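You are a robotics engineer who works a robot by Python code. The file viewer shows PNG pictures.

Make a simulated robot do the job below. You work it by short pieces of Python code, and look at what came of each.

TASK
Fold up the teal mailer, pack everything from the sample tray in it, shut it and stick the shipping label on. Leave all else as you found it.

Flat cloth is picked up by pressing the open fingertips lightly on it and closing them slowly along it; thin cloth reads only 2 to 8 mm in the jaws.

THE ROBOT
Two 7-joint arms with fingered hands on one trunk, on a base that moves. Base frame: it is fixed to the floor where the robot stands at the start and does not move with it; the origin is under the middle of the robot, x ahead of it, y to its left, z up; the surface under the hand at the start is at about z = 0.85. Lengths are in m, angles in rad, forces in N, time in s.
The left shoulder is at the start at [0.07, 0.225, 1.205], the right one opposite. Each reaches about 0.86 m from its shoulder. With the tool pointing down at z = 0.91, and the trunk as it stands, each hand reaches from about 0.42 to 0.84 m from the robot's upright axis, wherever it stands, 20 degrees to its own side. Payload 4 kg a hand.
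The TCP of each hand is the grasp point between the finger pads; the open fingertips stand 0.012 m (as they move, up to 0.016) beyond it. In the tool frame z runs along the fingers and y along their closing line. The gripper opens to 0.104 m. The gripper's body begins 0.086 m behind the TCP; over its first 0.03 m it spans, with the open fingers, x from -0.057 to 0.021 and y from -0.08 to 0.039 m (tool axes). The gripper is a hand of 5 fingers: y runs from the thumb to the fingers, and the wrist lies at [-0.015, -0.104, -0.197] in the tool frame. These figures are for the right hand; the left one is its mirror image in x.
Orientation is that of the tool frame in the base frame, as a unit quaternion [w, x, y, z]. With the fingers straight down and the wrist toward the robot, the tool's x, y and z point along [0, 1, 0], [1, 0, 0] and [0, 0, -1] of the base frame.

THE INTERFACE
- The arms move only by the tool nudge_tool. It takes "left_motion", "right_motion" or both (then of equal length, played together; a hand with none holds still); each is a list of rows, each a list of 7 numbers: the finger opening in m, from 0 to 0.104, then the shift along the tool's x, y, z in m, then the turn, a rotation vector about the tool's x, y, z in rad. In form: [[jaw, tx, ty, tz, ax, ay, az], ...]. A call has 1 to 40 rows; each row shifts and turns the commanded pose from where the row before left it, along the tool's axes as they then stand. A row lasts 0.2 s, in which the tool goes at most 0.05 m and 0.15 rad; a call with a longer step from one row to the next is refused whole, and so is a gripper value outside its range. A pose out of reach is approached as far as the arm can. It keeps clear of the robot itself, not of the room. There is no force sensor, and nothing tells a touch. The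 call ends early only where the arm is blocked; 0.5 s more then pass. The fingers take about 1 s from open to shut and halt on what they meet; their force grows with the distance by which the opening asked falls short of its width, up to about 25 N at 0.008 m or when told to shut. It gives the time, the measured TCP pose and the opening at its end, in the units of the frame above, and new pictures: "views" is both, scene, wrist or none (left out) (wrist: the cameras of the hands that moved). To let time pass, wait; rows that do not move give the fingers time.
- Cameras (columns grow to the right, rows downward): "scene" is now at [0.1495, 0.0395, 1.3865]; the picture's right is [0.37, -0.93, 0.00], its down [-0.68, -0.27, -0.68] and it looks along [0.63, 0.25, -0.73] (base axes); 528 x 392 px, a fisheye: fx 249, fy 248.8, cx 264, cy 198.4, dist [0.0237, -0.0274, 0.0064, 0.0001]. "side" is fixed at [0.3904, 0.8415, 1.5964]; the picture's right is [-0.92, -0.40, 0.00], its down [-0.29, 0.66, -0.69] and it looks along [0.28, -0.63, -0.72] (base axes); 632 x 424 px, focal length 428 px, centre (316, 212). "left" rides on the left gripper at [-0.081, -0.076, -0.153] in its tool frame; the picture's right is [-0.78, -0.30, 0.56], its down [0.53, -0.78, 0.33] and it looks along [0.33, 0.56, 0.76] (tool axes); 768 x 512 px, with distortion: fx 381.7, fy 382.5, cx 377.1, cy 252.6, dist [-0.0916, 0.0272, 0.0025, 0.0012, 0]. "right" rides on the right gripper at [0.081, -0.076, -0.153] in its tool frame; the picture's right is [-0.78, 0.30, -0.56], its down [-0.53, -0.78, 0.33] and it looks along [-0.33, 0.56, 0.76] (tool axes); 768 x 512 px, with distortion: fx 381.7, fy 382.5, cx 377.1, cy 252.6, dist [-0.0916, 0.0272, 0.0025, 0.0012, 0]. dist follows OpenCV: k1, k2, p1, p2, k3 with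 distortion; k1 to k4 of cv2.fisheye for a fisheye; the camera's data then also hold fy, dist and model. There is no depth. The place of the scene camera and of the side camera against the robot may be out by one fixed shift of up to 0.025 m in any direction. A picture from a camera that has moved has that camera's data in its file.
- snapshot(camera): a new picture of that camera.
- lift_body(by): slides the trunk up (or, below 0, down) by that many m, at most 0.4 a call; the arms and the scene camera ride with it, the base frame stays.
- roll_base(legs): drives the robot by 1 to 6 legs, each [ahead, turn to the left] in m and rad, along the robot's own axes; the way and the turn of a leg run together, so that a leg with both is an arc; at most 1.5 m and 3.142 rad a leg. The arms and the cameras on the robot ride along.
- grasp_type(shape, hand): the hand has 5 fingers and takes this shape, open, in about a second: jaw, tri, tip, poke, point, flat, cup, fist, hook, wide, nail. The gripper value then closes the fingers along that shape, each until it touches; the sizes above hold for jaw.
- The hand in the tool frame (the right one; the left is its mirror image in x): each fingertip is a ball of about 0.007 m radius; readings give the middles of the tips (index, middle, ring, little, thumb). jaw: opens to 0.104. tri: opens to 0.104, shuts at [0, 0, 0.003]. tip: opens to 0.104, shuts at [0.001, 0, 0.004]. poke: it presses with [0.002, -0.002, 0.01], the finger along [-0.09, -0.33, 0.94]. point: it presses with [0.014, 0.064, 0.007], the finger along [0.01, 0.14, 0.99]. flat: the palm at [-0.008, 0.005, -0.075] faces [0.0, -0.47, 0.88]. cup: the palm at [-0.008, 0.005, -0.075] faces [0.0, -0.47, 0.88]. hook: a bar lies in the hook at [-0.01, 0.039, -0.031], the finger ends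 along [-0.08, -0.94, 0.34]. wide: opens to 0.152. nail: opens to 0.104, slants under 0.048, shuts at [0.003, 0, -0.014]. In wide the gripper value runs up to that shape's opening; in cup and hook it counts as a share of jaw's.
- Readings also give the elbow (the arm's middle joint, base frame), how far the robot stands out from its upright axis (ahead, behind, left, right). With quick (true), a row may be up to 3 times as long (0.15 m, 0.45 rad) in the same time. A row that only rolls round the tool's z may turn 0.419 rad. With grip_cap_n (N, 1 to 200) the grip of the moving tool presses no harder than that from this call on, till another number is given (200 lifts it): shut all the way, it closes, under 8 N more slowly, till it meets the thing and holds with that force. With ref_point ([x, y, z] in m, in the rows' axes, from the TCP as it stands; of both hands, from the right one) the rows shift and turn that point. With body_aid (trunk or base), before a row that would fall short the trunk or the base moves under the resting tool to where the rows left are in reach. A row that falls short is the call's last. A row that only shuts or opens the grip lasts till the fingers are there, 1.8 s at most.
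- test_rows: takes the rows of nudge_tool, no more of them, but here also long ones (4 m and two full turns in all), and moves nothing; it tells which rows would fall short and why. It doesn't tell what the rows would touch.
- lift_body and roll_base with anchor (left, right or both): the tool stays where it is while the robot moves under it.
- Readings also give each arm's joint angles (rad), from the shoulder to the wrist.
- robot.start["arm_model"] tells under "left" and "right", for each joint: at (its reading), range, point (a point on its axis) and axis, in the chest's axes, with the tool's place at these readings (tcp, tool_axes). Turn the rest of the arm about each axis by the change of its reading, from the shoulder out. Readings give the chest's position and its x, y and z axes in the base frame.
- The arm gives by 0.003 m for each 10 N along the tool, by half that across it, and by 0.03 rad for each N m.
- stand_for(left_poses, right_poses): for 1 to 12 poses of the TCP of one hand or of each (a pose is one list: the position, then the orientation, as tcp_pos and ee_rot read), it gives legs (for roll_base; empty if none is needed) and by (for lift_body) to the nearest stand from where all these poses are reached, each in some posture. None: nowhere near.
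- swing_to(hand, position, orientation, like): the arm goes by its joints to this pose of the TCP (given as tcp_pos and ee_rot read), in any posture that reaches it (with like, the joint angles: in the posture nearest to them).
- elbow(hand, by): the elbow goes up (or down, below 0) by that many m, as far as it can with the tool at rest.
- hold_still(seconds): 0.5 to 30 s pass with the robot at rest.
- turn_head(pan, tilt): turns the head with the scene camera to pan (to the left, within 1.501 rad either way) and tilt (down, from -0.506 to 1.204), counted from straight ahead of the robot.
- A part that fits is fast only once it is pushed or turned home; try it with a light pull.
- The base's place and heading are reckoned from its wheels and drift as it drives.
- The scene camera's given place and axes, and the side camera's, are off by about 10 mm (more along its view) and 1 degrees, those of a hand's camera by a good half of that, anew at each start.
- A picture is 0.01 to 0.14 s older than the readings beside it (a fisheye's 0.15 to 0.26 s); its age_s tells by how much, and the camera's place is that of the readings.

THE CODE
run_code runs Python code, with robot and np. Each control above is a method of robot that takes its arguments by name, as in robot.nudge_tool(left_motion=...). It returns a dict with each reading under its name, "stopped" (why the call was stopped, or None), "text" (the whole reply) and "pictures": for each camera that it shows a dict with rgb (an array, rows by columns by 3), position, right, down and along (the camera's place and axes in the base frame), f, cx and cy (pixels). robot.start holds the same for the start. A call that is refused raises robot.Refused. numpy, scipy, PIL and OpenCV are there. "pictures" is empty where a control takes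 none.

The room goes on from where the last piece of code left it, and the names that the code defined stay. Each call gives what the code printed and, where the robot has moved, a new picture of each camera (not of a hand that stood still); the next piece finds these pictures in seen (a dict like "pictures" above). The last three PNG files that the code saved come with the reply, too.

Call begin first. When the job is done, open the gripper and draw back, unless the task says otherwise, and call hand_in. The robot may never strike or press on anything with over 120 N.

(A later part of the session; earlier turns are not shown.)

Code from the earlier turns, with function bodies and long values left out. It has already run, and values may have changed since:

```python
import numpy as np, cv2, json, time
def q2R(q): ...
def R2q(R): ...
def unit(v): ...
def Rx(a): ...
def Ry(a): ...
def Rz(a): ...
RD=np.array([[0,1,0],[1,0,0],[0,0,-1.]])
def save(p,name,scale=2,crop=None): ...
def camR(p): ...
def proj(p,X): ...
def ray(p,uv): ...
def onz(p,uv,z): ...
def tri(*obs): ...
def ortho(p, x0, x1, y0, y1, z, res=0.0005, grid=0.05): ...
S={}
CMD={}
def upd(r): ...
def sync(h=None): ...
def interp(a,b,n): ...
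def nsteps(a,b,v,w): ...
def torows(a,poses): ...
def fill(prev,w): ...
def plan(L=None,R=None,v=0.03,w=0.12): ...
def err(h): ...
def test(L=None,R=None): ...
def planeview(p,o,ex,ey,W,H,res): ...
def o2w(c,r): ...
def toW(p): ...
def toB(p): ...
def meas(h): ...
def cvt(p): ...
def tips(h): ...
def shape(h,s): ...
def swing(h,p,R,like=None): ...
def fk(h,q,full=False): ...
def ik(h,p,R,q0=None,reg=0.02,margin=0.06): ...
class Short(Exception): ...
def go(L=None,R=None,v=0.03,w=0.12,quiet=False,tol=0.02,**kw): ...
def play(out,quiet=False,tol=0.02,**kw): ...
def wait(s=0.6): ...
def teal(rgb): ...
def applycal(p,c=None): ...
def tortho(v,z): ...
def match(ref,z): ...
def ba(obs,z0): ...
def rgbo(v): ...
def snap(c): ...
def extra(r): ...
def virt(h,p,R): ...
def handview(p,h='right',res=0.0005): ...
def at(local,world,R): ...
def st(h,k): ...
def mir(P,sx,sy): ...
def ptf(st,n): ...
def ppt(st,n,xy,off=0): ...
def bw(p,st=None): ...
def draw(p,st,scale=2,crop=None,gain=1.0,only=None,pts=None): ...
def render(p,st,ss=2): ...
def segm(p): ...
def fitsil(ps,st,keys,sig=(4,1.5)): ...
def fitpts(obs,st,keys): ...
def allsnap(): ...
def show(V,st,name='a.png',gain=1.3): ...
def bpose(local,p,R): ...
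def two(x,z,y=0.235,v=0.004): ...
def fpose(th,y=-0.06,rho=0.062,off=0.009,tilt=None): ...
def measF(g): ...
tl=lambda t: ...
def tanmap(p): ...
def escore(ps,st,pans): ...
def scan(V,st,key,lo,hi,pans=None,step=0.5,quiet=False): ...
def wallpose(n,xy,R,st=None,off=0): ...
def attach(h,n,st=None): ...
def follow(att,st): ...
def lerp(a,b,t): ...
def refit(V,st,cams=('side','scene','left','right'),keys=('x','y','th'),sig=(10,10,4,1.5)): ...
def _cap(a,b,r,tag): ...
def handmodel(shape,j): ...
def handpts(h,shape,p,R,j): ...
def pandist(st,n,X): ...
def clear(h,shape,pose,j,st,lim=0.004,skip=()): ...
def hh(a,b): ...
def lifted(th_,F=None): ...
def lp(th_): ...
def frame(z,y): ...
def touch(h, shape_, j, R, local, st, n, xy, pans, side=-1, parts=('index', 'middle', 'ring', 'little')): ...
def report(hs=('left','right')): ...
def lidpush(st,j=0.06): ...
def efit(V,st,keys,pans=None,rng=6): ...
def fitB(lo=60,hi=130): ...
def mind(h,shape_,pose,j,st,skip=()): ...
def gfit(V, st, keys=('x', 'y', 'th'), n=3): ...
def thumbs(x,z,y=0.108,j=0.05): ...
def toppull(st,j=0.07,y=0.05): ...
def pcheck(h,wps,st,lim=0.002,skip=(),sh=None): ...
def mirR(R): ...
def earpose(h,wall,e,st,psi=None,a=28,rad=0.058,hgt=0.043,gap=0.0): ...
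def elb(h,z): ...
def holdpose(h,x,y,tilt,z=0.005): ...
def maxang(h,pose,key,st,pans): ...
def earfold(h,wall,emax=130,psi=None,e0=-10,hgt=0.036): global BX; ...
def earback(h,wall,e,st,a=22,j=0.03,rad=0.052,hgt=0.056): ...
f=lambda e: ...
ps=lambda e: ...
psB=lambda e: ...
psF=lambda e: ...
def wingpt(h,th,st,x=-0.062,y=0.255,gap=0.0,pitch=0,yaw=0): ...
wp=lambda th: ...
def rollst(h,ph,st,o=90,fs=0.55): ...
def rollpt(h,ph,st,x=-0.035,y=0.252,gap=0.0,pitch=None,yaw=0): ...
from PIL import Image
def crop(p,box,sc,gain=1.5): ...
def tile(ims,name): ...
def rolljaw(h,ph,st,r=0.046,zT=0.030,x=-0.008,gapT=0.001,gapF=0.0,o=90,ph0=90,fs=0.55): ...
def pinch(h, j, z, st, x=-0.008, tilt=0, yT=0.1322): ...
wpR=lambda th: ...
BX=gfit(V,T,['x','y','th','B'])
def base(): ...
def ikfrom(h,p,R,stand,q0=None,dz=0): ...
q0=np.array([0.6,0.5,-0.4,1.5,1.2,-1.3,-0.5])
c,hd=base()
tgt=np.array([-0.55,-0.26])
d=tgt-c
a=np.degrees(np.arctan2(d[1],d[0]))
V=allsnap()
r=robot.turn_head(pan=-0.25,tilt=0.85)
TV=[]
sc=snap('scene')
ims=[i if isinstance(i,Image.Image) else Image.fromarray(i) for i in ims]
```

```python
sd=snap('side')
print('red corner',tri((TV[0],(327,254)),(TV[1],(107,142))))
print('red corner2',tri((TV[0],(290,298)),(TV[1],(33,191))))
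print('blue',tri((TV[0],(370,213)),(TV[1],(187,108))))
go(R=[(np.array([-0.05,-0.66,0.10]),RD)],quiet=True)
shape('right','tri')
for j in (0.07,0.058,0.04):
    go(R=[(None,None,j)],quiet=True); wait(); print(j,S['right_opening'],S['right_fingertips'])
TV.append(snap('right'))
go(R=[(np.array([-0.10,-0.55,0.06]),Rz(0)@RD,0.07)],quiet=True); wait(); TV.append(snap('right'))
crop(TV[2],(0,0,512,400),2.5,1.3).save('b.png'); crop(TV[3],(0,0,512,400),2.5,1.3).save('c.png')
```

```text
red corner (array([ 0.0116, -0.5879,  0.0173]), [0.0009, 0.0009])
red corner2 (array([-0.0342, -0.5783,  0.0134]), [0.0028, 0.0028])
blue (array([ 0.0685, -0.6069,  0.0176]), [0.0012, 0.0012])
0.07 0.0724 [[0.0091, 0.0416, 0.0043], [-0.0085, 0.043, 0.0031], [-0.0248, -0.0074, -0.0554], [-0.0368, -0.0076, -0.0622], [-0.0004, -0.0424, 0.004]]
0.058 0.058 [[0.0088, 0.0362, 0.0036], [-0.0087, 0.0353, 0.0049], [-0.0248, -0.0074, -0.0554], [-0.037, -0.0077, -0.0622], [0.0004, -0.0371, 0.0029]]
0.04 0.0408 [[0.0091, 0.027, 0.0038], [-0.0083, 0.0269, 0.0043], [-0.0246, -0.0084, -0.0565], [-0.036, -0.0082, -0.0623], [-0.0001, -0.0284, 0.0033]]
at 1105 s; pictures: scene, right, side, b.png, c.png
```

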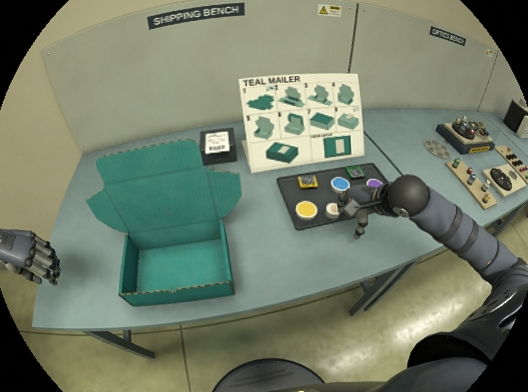

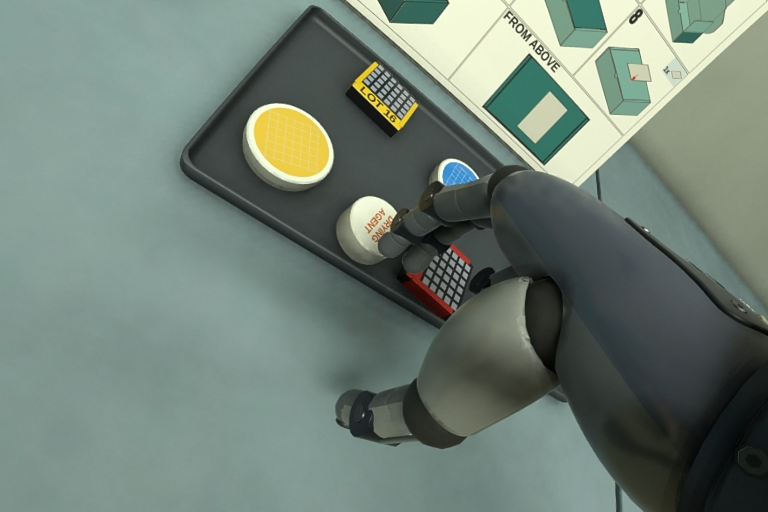

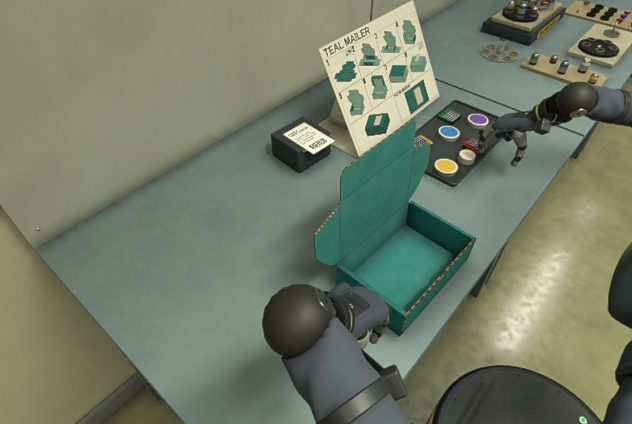

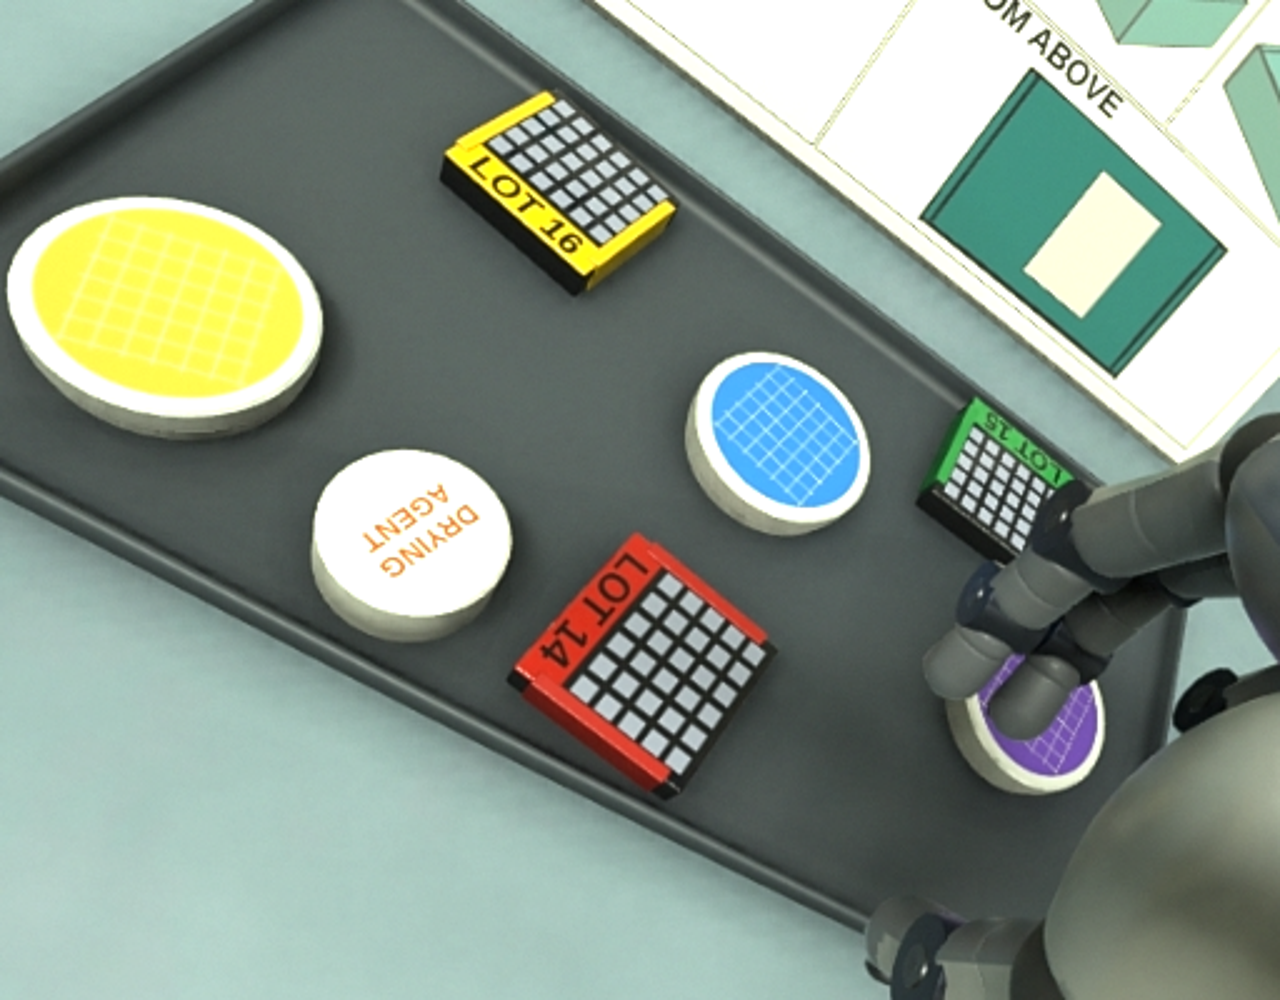

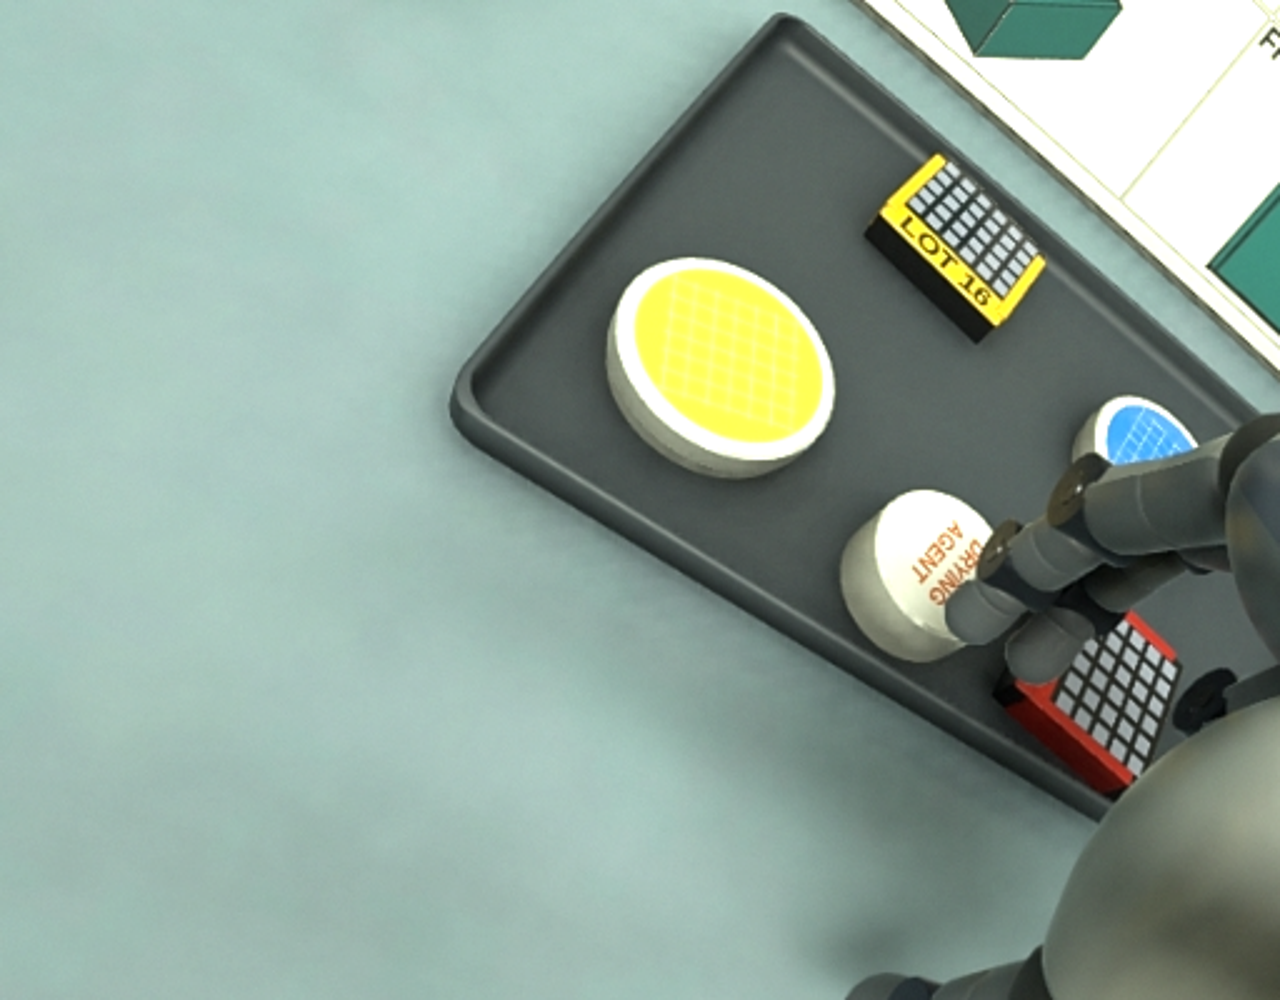

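```python
import cv2
def samp(p,X):
    uv=np.asarray(proj(p,X.reshape(-1,3)))[:,:2].astype(np.float32).reshape(X.shape[0],X.shape[1],2)
    return cv2.remap(p['rgb'].astype(np.float32),uv[...,0],uv[...,1],cv2.INTER_LINEAR),uv
def grid(c,r,z,res=0.0004):
    a=np.arange(-r,r,res); gx,gy=np.meshgrid(a,a,indexing='ij'); return np.stack([c[0]+gx,c[1]+gy,np.full_like(gx,z)],-1)
def sweep(c,r,a,b):
    best=[]
    for z in np.arange(0.005,0.035,0.0005):
        X=grid(c,r,z); A=samp(a,X)[0]; B=samp(b,X)[0]; A=A-A.mean((0,1)); B=B-B.mean((0,1))
        best.append(((A*B).sum()/np.sqrt((A*A).sum()*(B*B).sum()),z))
    return np.round(max(best),4)
IT=dict(ydisc=(-0.003,-0.473),can=(-0.021,-0.545),red=(-0.018,-0.608),purple=(0.040,-0.721),blue=(0.069,-0.608),green=(0.108,-0.685),ychip=(0.100,-0.513))
for n,prs in dict(ydisc=[(0,2),(0,3),(2,3)],can=[(0,2)],red=[(0,1),(0,2),(1,2)],blue=[(1,2)],ychip=[(0,2),(0,3),(2,3)],green=[(1,2)]).items():
    print(n,[sweep(IT[n],0.02 if n not in('ydisc','blue') else 0.024,TV[a],TV[b]) for a,b in prs])
print('ychip bottom',tri((TV[2],(440/2.5,177/2.5)),(TV[3],(865/2.5,235/2.5))),tri((TV[2],(577/2.5,295/2.5)),(TV[3],(977/2.5,344/2.5))))
print('ychip top',tri((TV[2],(553/2.5,91/2.5)),(TV[3],(938/2.5,154/2.5))),tri((TV[2],(676/2.5,208/2.5)),(TV[3],(1046/2.5,260/2.5))))
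ims=[Image.fromarray(ortho(v,-0.08,0.16,-0.76,-0.42,z,0.0004,0.02)) for v,z in ((TV[2],0.016),(TV[2],0.02))]
tile(ims,'c.png')
```

```text
ydisc [array([0.7777, 0.02  ]), array([0.8842, 0.0155]), array([0.7179, 0.018 ])]
can [array([0.8447, 0.026 ])]
red [array([0.6472, 0.0285]), array([0.6314, 0.019 ]), array([0.6906, 0.0175])]
blue [array([0.8138, 0.019 ])]
ychip [array([0.4491, 0.017 ]), array([0.6611, 0.0155]), array([0.2927, 0.0135])]
green [array([0.6199, 0.0335])]
ychip bottom (array([ 0.0835, -0.4841,  0.0054]), [0.0006, 0.0006]) (array([ 0.078 , -0.5341,  0.0043]), [0.0006, 0.0006])
ychip top (array([ 0.1335, -0.4894,  0.0133]), [0.0007, 0.0007]) (array([ 0.1222, -0.5408,  0.0165]), [0.0013, 0.0013])
at 1105 s; pictures: c.png
```

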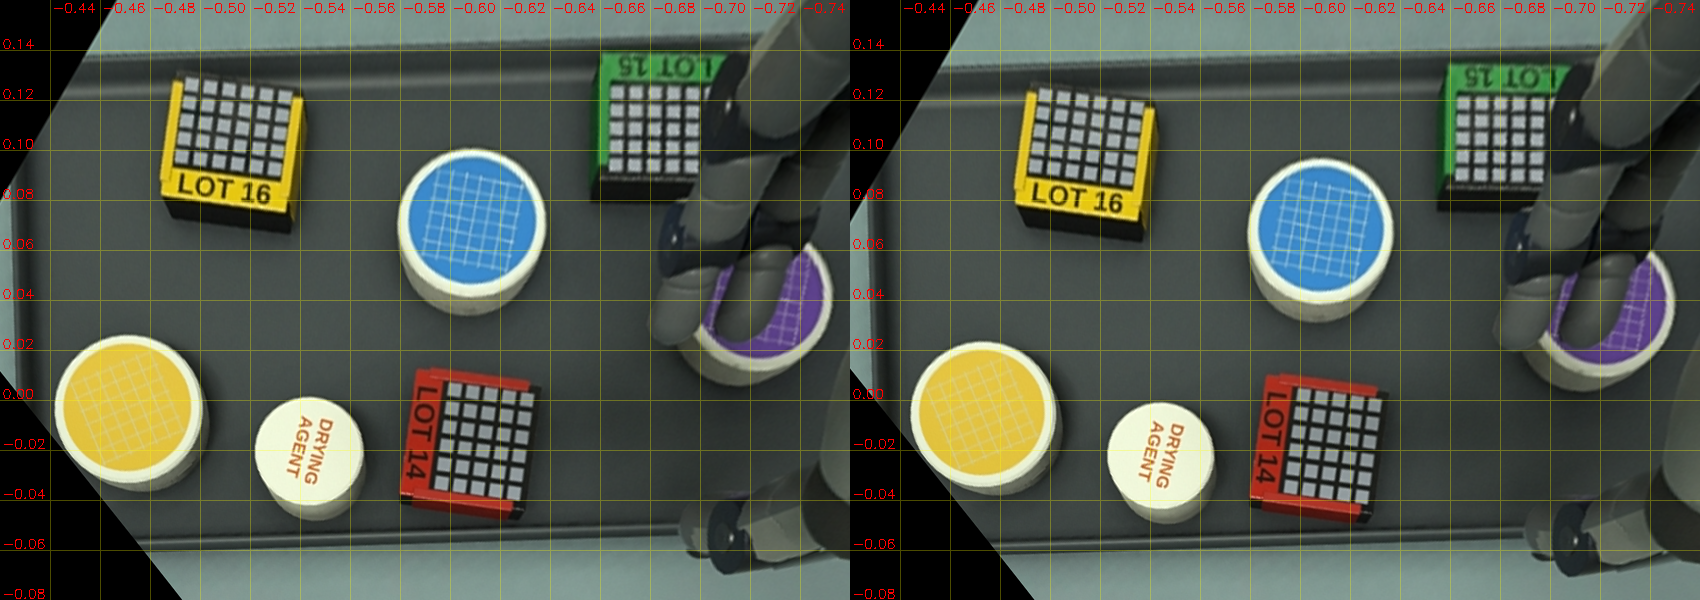

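```python
IT=dict(ydisc=((-0.004,-0.472),0.058,0.014),can=((-0.024,-0.545),0.042,0.021),red=((-0.017,-0.608),0.051,0.0115),purple=((0.041,-0.721),0.058,0.014),blue=((0.070,-0.608),0.058,0.014),green=((0.1125,-0.686),0.051,0.0115),ychip=((0.1035,-0.513),0.051,0.0115))
def settle(h,p,R,tol=0.0008,n=2):
    for i in range(n):
        wait(0.5); e=np.array(p)-meas(h)[0]
        if np.linalg.norm(e)<tol: break
        go(**{'L' if h=='left' else 'R':[(CMD[h][0]+np.clip(e,-0.004,0.004),R)]},v=0.003,quiet=True)
def hover(n,yaw,marg=0.013,zh=0.036):
    c,w,t=IT[n]; R=Rz(yaw)@RD; p=np.array([c[0],c[1],zh])
    cur=CMD['right'][0]
    path=[(np.array([cur[0],cur[1],max(cur[2],0.085)]),None,w+marg),(p+[0,0,0.085-zh],R)]
    q=np.array(S['right_joint angles']); r=ik('right',p-[0,0,0.02],R,q); print('ik',np.round(r[0],2),r[1]); assert r[1]<0.001
    go(R=path,quiet=True); go(R=[(p,R)],v=0.012,quiet=True); settle('right',p,R)
    return p,R
def grab(n,zg=0.0155,cap=6):
    c,w,t=IT[n]; p=CMD['right'][0]; m=meas('right')[0]
    go(R=[(p+[0,0,zg-m[2]],None)],v=0.005,quiet=True); wait(0.5); report(); print('tips z',tips('right')[[0,1,4],2])
    go(R=[(None,None,0.0)],grip_cap_n=cap,quiet=True); wait(1.0); o1=S['right_opening']
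    go(R=[(CMD['right'][0]+[0,0,0.03],None)],v=0.006,quiet=True); wait(0.5); print('opening',o1,S['right_opening'],S['right_fingertips'])
hover('ydisc',-20); report()
v=snap('right'); crop(v,(200,120,600,500),2.5,1.3).save('b.png')
Image.fromarray(ortho(v,-0.06,0.06,-0.53,-0.41,0.018,0.0002,0.01)).save('c.png')
```

```text
ik [ 0.49  0.57 -0.6   1.94  0.21 -1.64  1.01] 1.6463419352953605e-05
left pos [-0.1994  0.1397  0.1686] err mm [ 0.8 -0.  -1. ] deg [0. 0. 0.] open 0.0336 elbow [-0.49  0.29  0.29] q [-0.093, 1.365, 0.304, 1.878, 2.059, -1.627, -1.213]
right pos [-0.0034 -0.4714  0.037 ] err mm [ 0.4 -1.5  0.1] deg [-0.2 -0.   0.1] open 0.0699 elbow [-0.31 -0.66  0.12] q [0.548, 0.606, -0.634, 1.97, 0.262, -1.688, 1.037]
at 1110 s; pictures: scene, right, side, b.png, c.png
```

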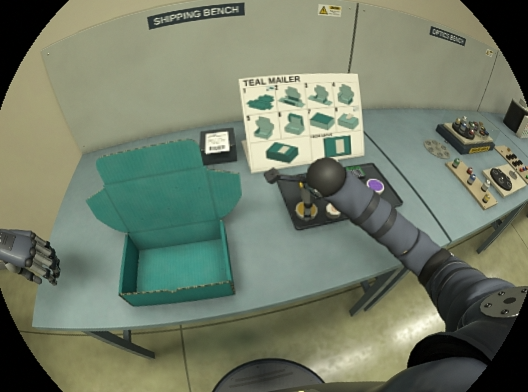

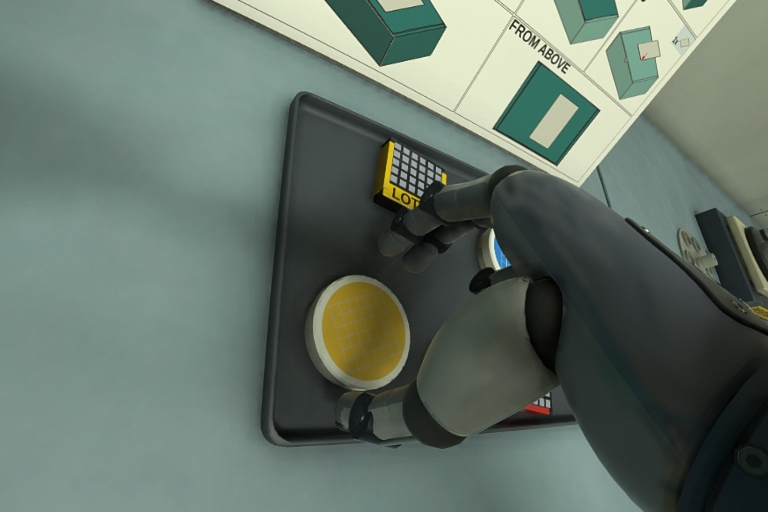

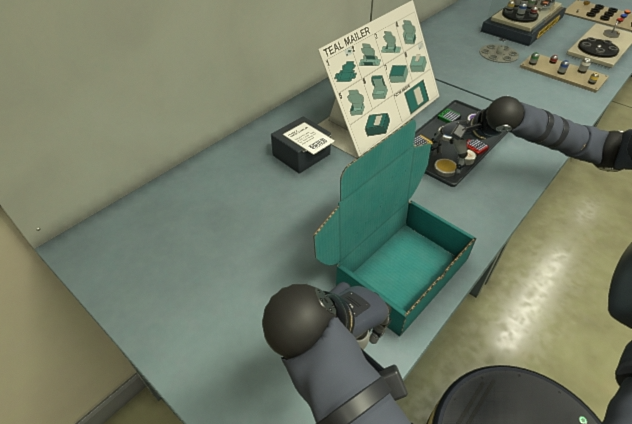

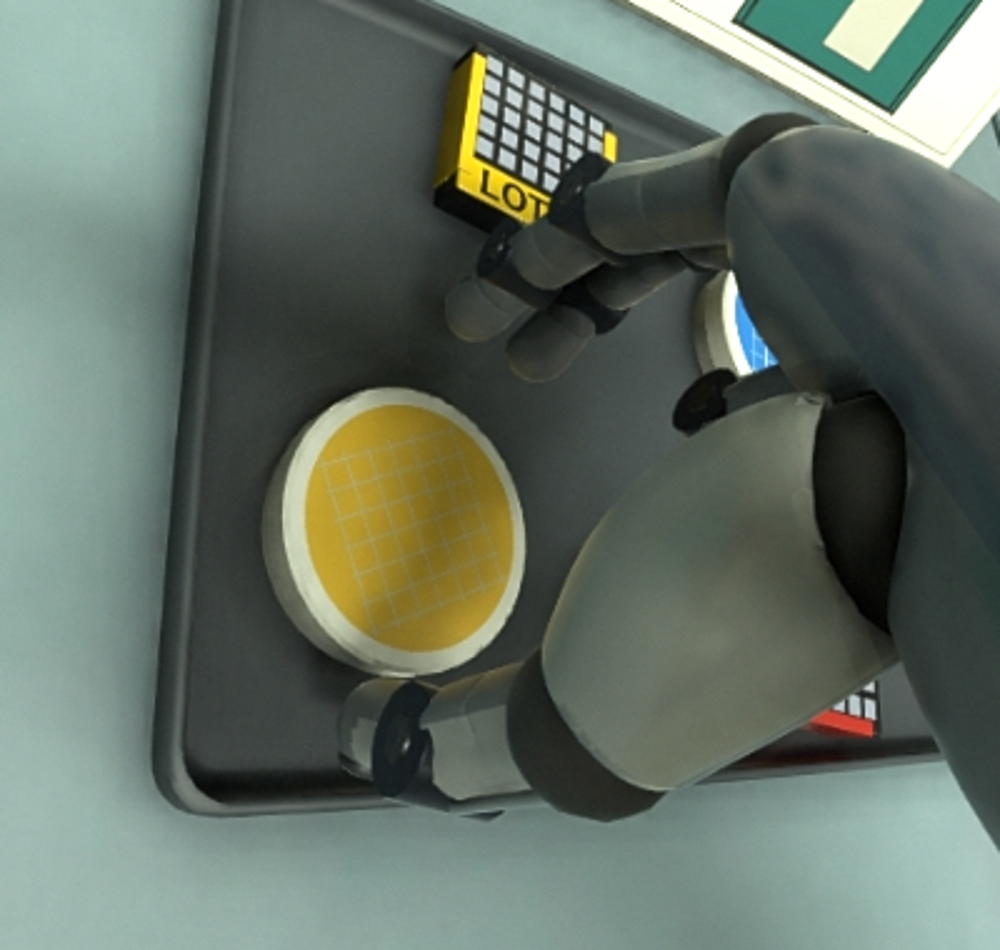

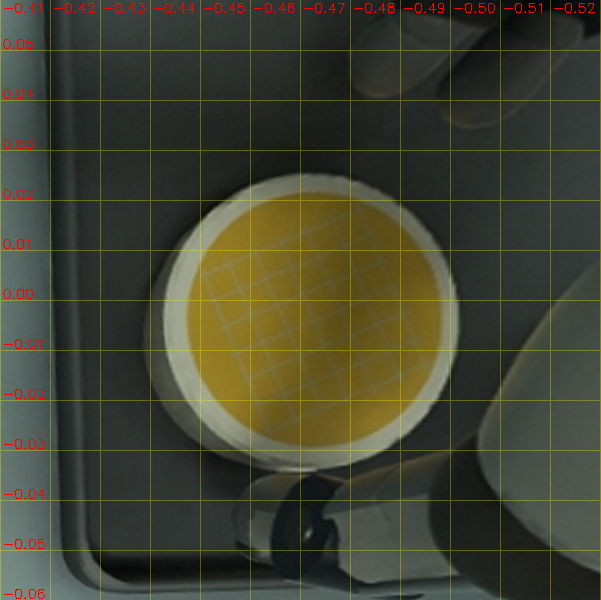

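```python
grab('ydisc')
def route(xb,yb,z,yaw):
    R=Rz(yaw+BX['th'])@RD; p=bw([xb,yb,z]); cur=CMD['right'][0]; xs=BX['x']-0.012
    return [(np.array([cur[0],cur[1],0.09]),None),(np.array([xs,-0.44,0.125]),Rz(yaw/2)@RD),(np.array([xs,p[1],0.125]),R),(np.array([p[0],p[1],0.10]),R),(p,R)]
path=route(0.006,0.06,0.015,25)
for sh in ('tri','jaw'):
    try: print(sh,pcheck('right',path[1:]+[(None,None,0.072)],BX,lim=0.008,sh=sh))
    except Exception as e: print(sh,repr(e))
q=np.array(S['right_joint angles'])
for P in path[1:]:
    r=ik('right',P[0],P[1],q); q=r[0]; print(np.round(q,2),r[1])
```

```text
left pos [-0.1997  0.1397  0.1686] err mm [ 0.5 -0.  -1. ] deg [0. 0. 0.] open 0.0336 elbow [-0.49  0.29  0.29] q [-0.093, 1.365, 0.304, 1.878, 2.059, -1.627, -1.213]
right pos [-0.0032 -0.4706  0.0159] err mm [ 0.7 -0.8  0.5] deg [-0.3 -0.2 -0. ] open 0.0698 elbow [-0.32 -0.66  0.12] q [0.522, 0.611, -0.663, 1.943, 0.237, -1.63, 1.063]
tips z [0.0125 0.0115 0.0128]
opening 0.0535 0.0527 [[0.0091, 0.0329, 0.0042], [-0.0089, 0.0339, 0.0039], [-0.0254, -0.0043, -0.0648], [-0.0375, -0.0054, -0.0696], [-0.0002, -0.0346, 0.0033]]
tri {'indextip-base': (1.0, '66/67'), 'middletip-base': (1.0, '66/67'), 'thumbtip-base': (2.0, '66/67'), 'indextip-table': (3.0, '66/67'), 'middletip-table': (3.0, '66/67'), 'thumbtip-table': (3.0, '66/67')}
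jaw {'indextip-base': (1.0, '66/67'), 'middletip-base': (1.0, '66/67'), 'ringtip-base': (5.0, '66/67'), 'thumbtip-base': (2.0, '66/67'), 'indextip-table': (3.0, '66/67'), 'middletip-table': (3.0, '66/67'), 'ringtip-table': (7.0, '66/67'), 'thumbtip-table': (3.0, '66/67'), 'little-B': (-2.0, '67/67'), 'littletip-B': (2.0, '67/67'), 'ring-B': (4.0, '67/67'), 'ringtip-B': (7.0, '67/67'), 'little-lid': (-1.0, '67/67')}
[ 0.53  0.83 -0.5   2.45  0.73 -1.72  0.79] 0.0015173645053491245
[ 0.92 -0.21 -1.12  1.72  0.3  -1.81  0.92] 2.438497211844541e-05
[ 0.9  -0.18 -1.14  1.67  0.29 -1.72  0.9 ] 1.9468120664254694e-06
[ 0.78 -0.13 -1.24  1.59  0.2  -1.53  0.94] 3.960932888357995e-06
at 1115 s; pictures: scene, right, side
```

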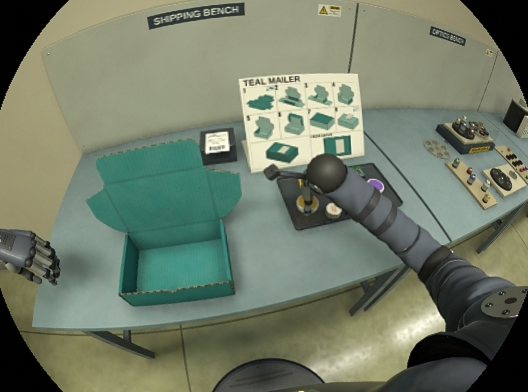

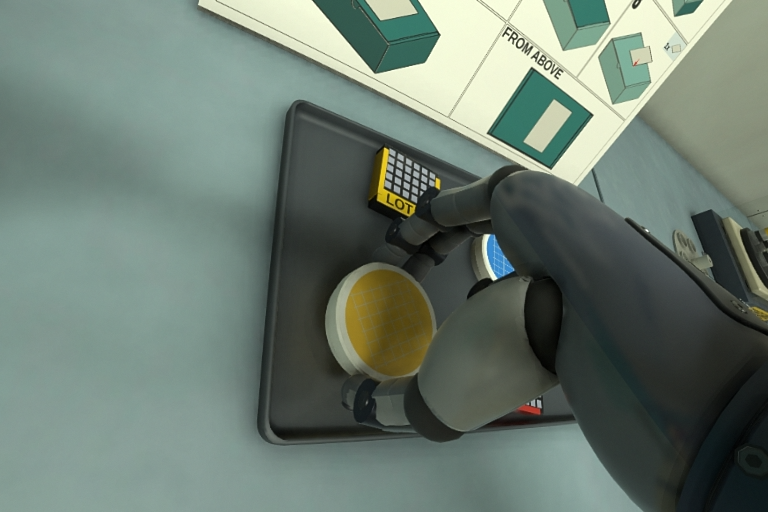

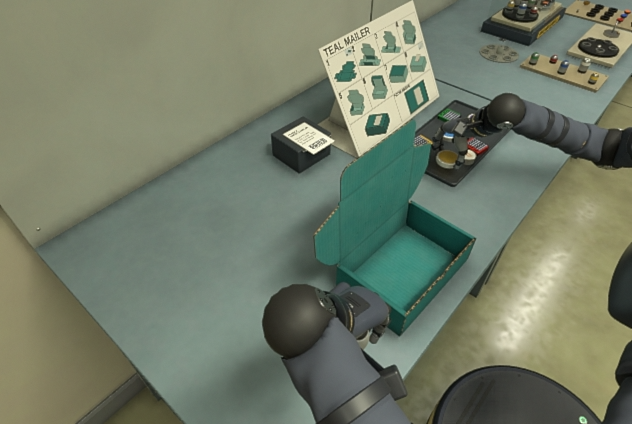

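```python
def route(xb,yb,z,yaw):
    R=Rz(yaw+BX['th'])@RD; p=bw([xb,yb,z]); cur=CMD['right'][0]; xs=BX['x']-0.002
    return [(np.array([cur[0],cur[1],0.09]),None),(np.array([-0.085,-0.45,0.11]),Rz(yaw*0.4)@RD),(np.array([xs,-0.34,0.115]),Rz(yaw*0.7)@RD),(np.array([xs,p[1],0.115]),R),(np.array([p[0],p[1],0.10]),R),(p+[0,0,0.012],R)],p,R
def place(n,xb,yb,zb,yaw):
    c,w,t=IT[n]
    path,p,R=route(xb,yb,zb+0.012,yaw)
    w_=pcheck('right',path[1:]+[(p,R),(None,None,w+0.012)],BX,lim=0.003,skip=('base',)); w_={k:v for k,v in w_.items() if 'table' not in k}; print(w_); assert not w_
    go(R=path[:4],v=0.025,quiet=True); print('carried',S['right_opening']); assert S['right_opening']>w-0.012
    go(R=path[4:],v=0.012,quiet=True); settle('right',path[-1][0],R)
    go(R=[(CMD['right'][0]+[0,0,-0.012],None)],v=0.004,quiet=True); wait(0.5); print('down',meas('right')[0],'target',p)
    go(R=[(None,None,w+0.012)],quiet=True); wait(0.7)
    go(R=[(CMD['right'][0]+[0,0,0.03],None)],v=0.008,quiet=True)
    go(R=[(np.array([p[0],p[1],0.10]),None),(np.array([BX['x']-0.01,p[1],0.125]),None)],v=0.02,quiet=True); wait(0.5)
    return snap('right')
def leave():
    go(R=[(np.array([BX['x']-0.005,-0.34,0.12]),Rz(15)@RD),(np.array([-0.08,-0.45,0.105]),RD)],quiet=True)
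v=place('ydisc',0.006,0.062,0.003,20)
crop(v,(0,0,768,512),1.5,1.3).save('b.png')
```

```text
{}
carried 0.0528
down [-0.1102 -0.0617  0.0162] target [-0.1087 -0.0618  0.015 ]
at 1132 s; pictures: scene, right, side, b.png
```

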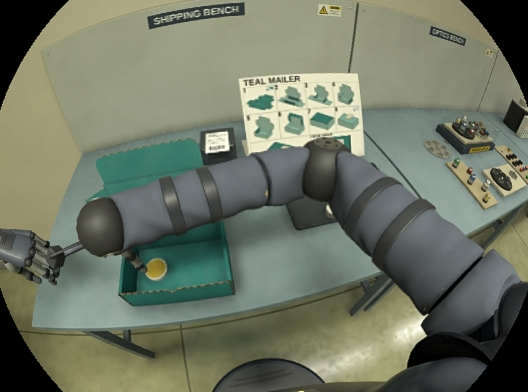

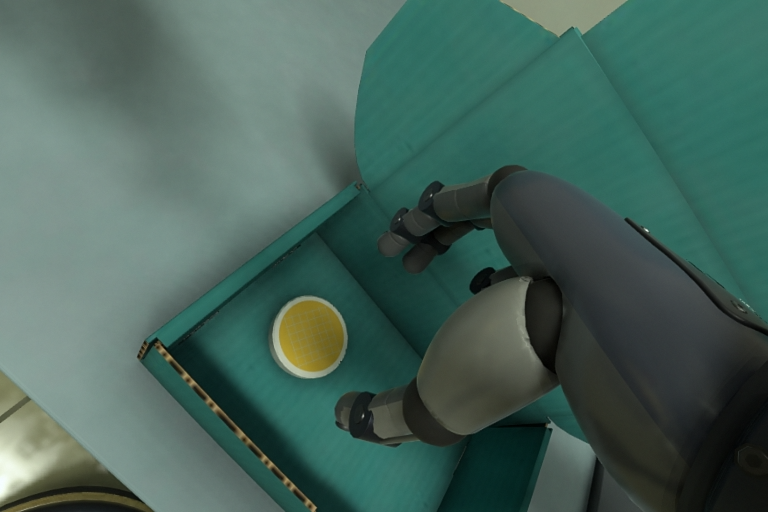

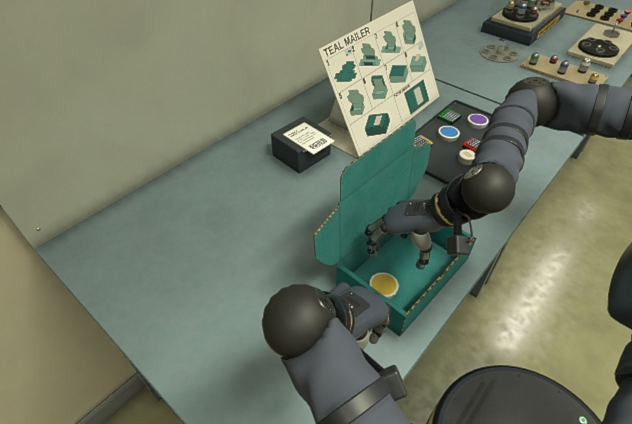

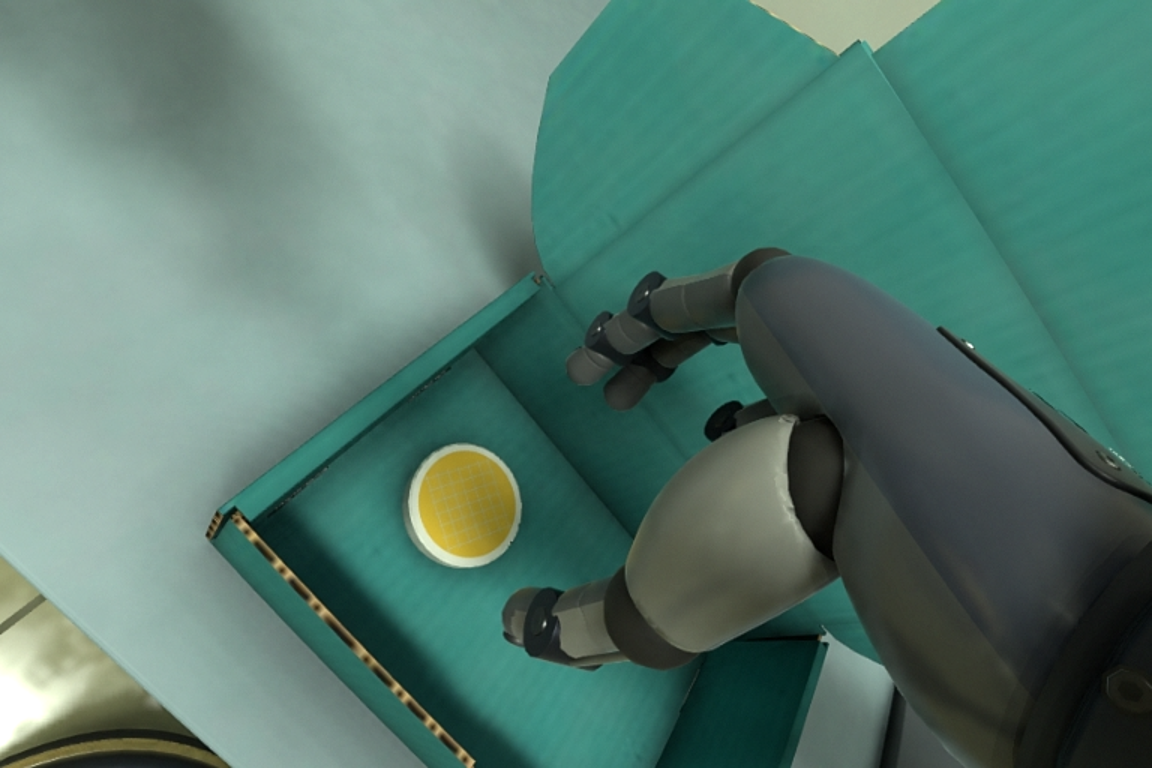

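```python
print(S['right_elbow'],toW(np.array(S['right_elbow'])))
print('ydisc at',onz(v,(310,335),0.017))
go(L=[(CMD['left'][0]+[0,0.05,0],None)],quiet=True)
leave(); hover('blue',0)
v=snap('right'); Image.fromarray(ortho(v,0.01,0.13,-0.67,-0.55,0.018,0.0002,0.01)).save('c.png')
grab('blue')
assert 0.048<S['right_opening']<0.06
v=place('blue',0.006,0.062,0.017,20)
crop(v,(0,0,768,512),1.5,1.3).save('b.png')
```

```text
[0.2767, 0.0194, 1.1445] [-0.1539 -0.4182  0.2945]
ydisc at [[-0.1089 -0.0624  0.017 ]]
ik [ 1.22  1.08 -1.51  1.57  0.95 -0.8   0.77] 2.708339216788591e-05
left pos [-0.2006  0.1885  0.168 ] err mm [-0.4 -1.2 -1.6] deg [ 0.1  0.  -0.1] open 0.0336 elbow [-0.49  0.29  0.28] q [-0.11, 1.335, 0.37, 1.733, 2.03, -1.747, -1.33]
right pos [ 0.0718 -0.6089  0.0158] err mm [ 1.7 -1.4  0.3] deg [-0.4  0.  -0.2] open 0.0712 elbow [-0.3  -0.76  0.29] q [1.222, 1.075, -1.517, 1.566, 0.948, -0.801, 0.775]
tips z [0.0113 0.012  0.0116]
opening 0.0524 0.0523 [[0.0089, 0.0314, 0.005], [-0.0092, 0.0332, 0.0039], [-0.0248, -0.0052, -0.0652], [-0.0374, -0.0053, -0.0706], [0.0004, -0.0349, 0.0031]]
{}
carried 0.0518
down [-0.1086 -0.0614  0.0297] target [-0.1087 -0.0618  0.029 ]
at 1164 s; pictures: scene, left, side, c.png, b.png
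```

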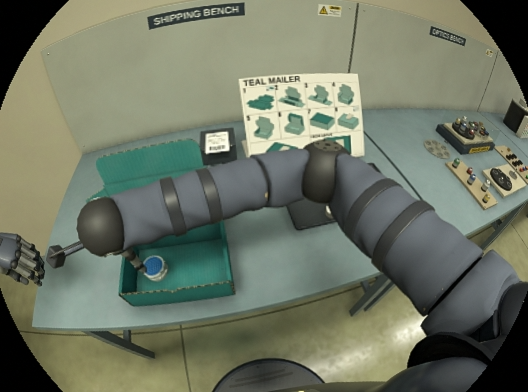

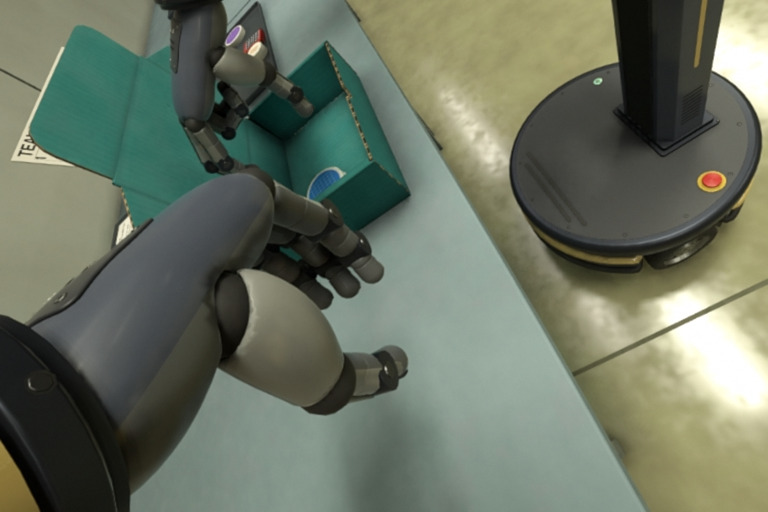

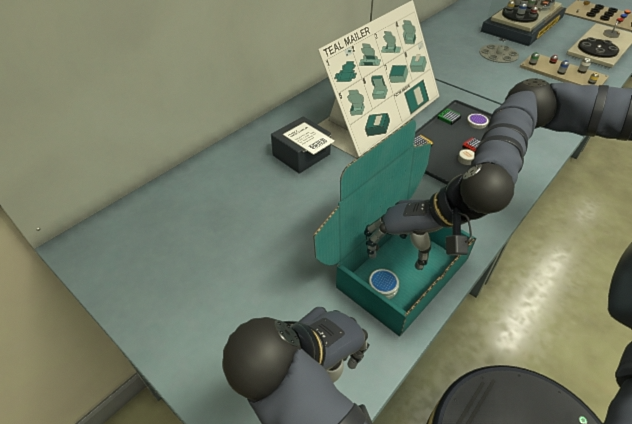

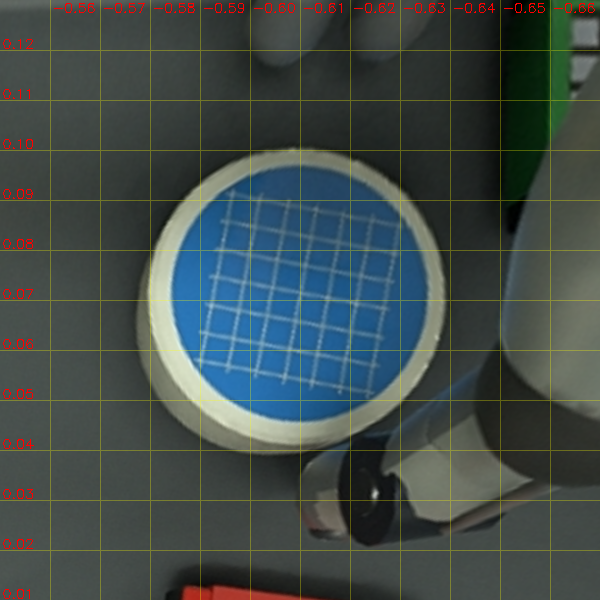

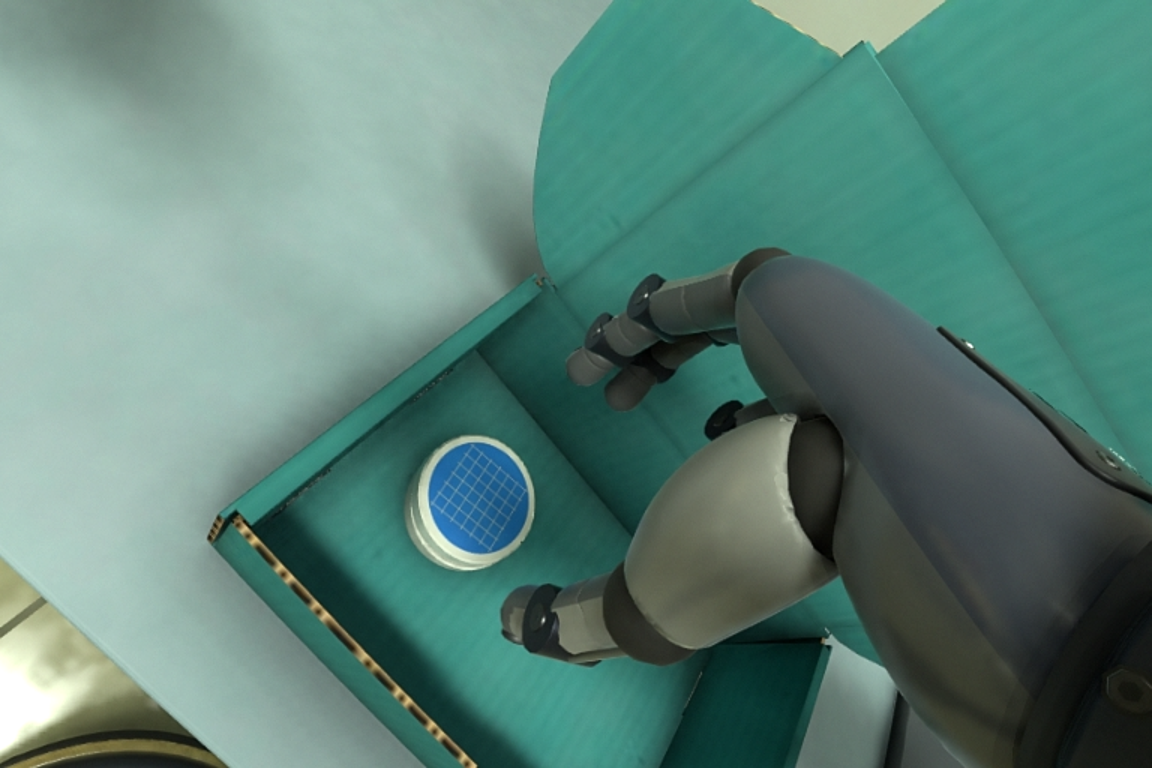

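```python
leave(); hover('purple',-28)
v=snap('right'); a=Image.fromarray(ortho(v,-0.02,0.10,-0.78,-0.66,0.018,0.0002,0.01))
grab('purple')
assert 0.048<S['right_opening']<0.06
v=place('purple',0.008,0.001,0.003,5)
crop(v,(0,0,768,512),1.5,1.3).save('b.png')
leave(); hover('can',-48,marg=0.012,zh=0.042)
v=snap('right'); tile([a,Image.fromarray(ortho(v,-0.08,0.04,-0.61,-0.49,0.025,0.0002,0.01))],'c.png'); print(tips('right')[[0,1,4]])
```

```text
ik [ 1.19  1.21 -1.5   1.56  0.82 -0.94  1.18] 1.872377766448102e-05
left pos [-0.2016  0.1895  0.1683] err mm [-1.4 -0.2 -1.3] deg [ 0.1  0.  -0.1] open 0.0336 elbow [-0.49  0.29  0.28] q [-0.127, 1.353, 0.38, 1.733, 2.046, -1.738, -1.333]
right pos [ 0.0393 -0.7211  0.0153] err mm [ 0.9 -0.   1.2] deg [-0.3 -0.1  0.3] open 0.0729 elbow [-0.34 -0.79  0.3 ] q [1.204, 1.222, -1.52, 1.576, 0.817, -0.935, 1.178]
tips z [0.0119 0.0121 0.0125]
opening 0.0521 0.0513 [[0.009, 0.0306, 0.0042], [-0.0076, 0.0315, 0.004], [-0.0252, -0.0053, -0.0653], [-0.0369, -0.0056, -0.0699], [0.0001, -0.0374, 0.0028]]
{}
carried 0.0513
down [-0.106  -0.1233  0.014 ] target [-0.1065 -0.1228  0.015 ]
ik [ 1.16  0.95 -1.49  1.95  0.64 -1.64  1.91] 8.010498487619006e-06
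[[ 0.005  -0.5652  0.0393]
 [-0.0091 -0.5769  0.0392]
 [-0.0481 -0.5193  0.0397]]
at 1205 s; pictures: scene, right, side, b.png, c.png
```

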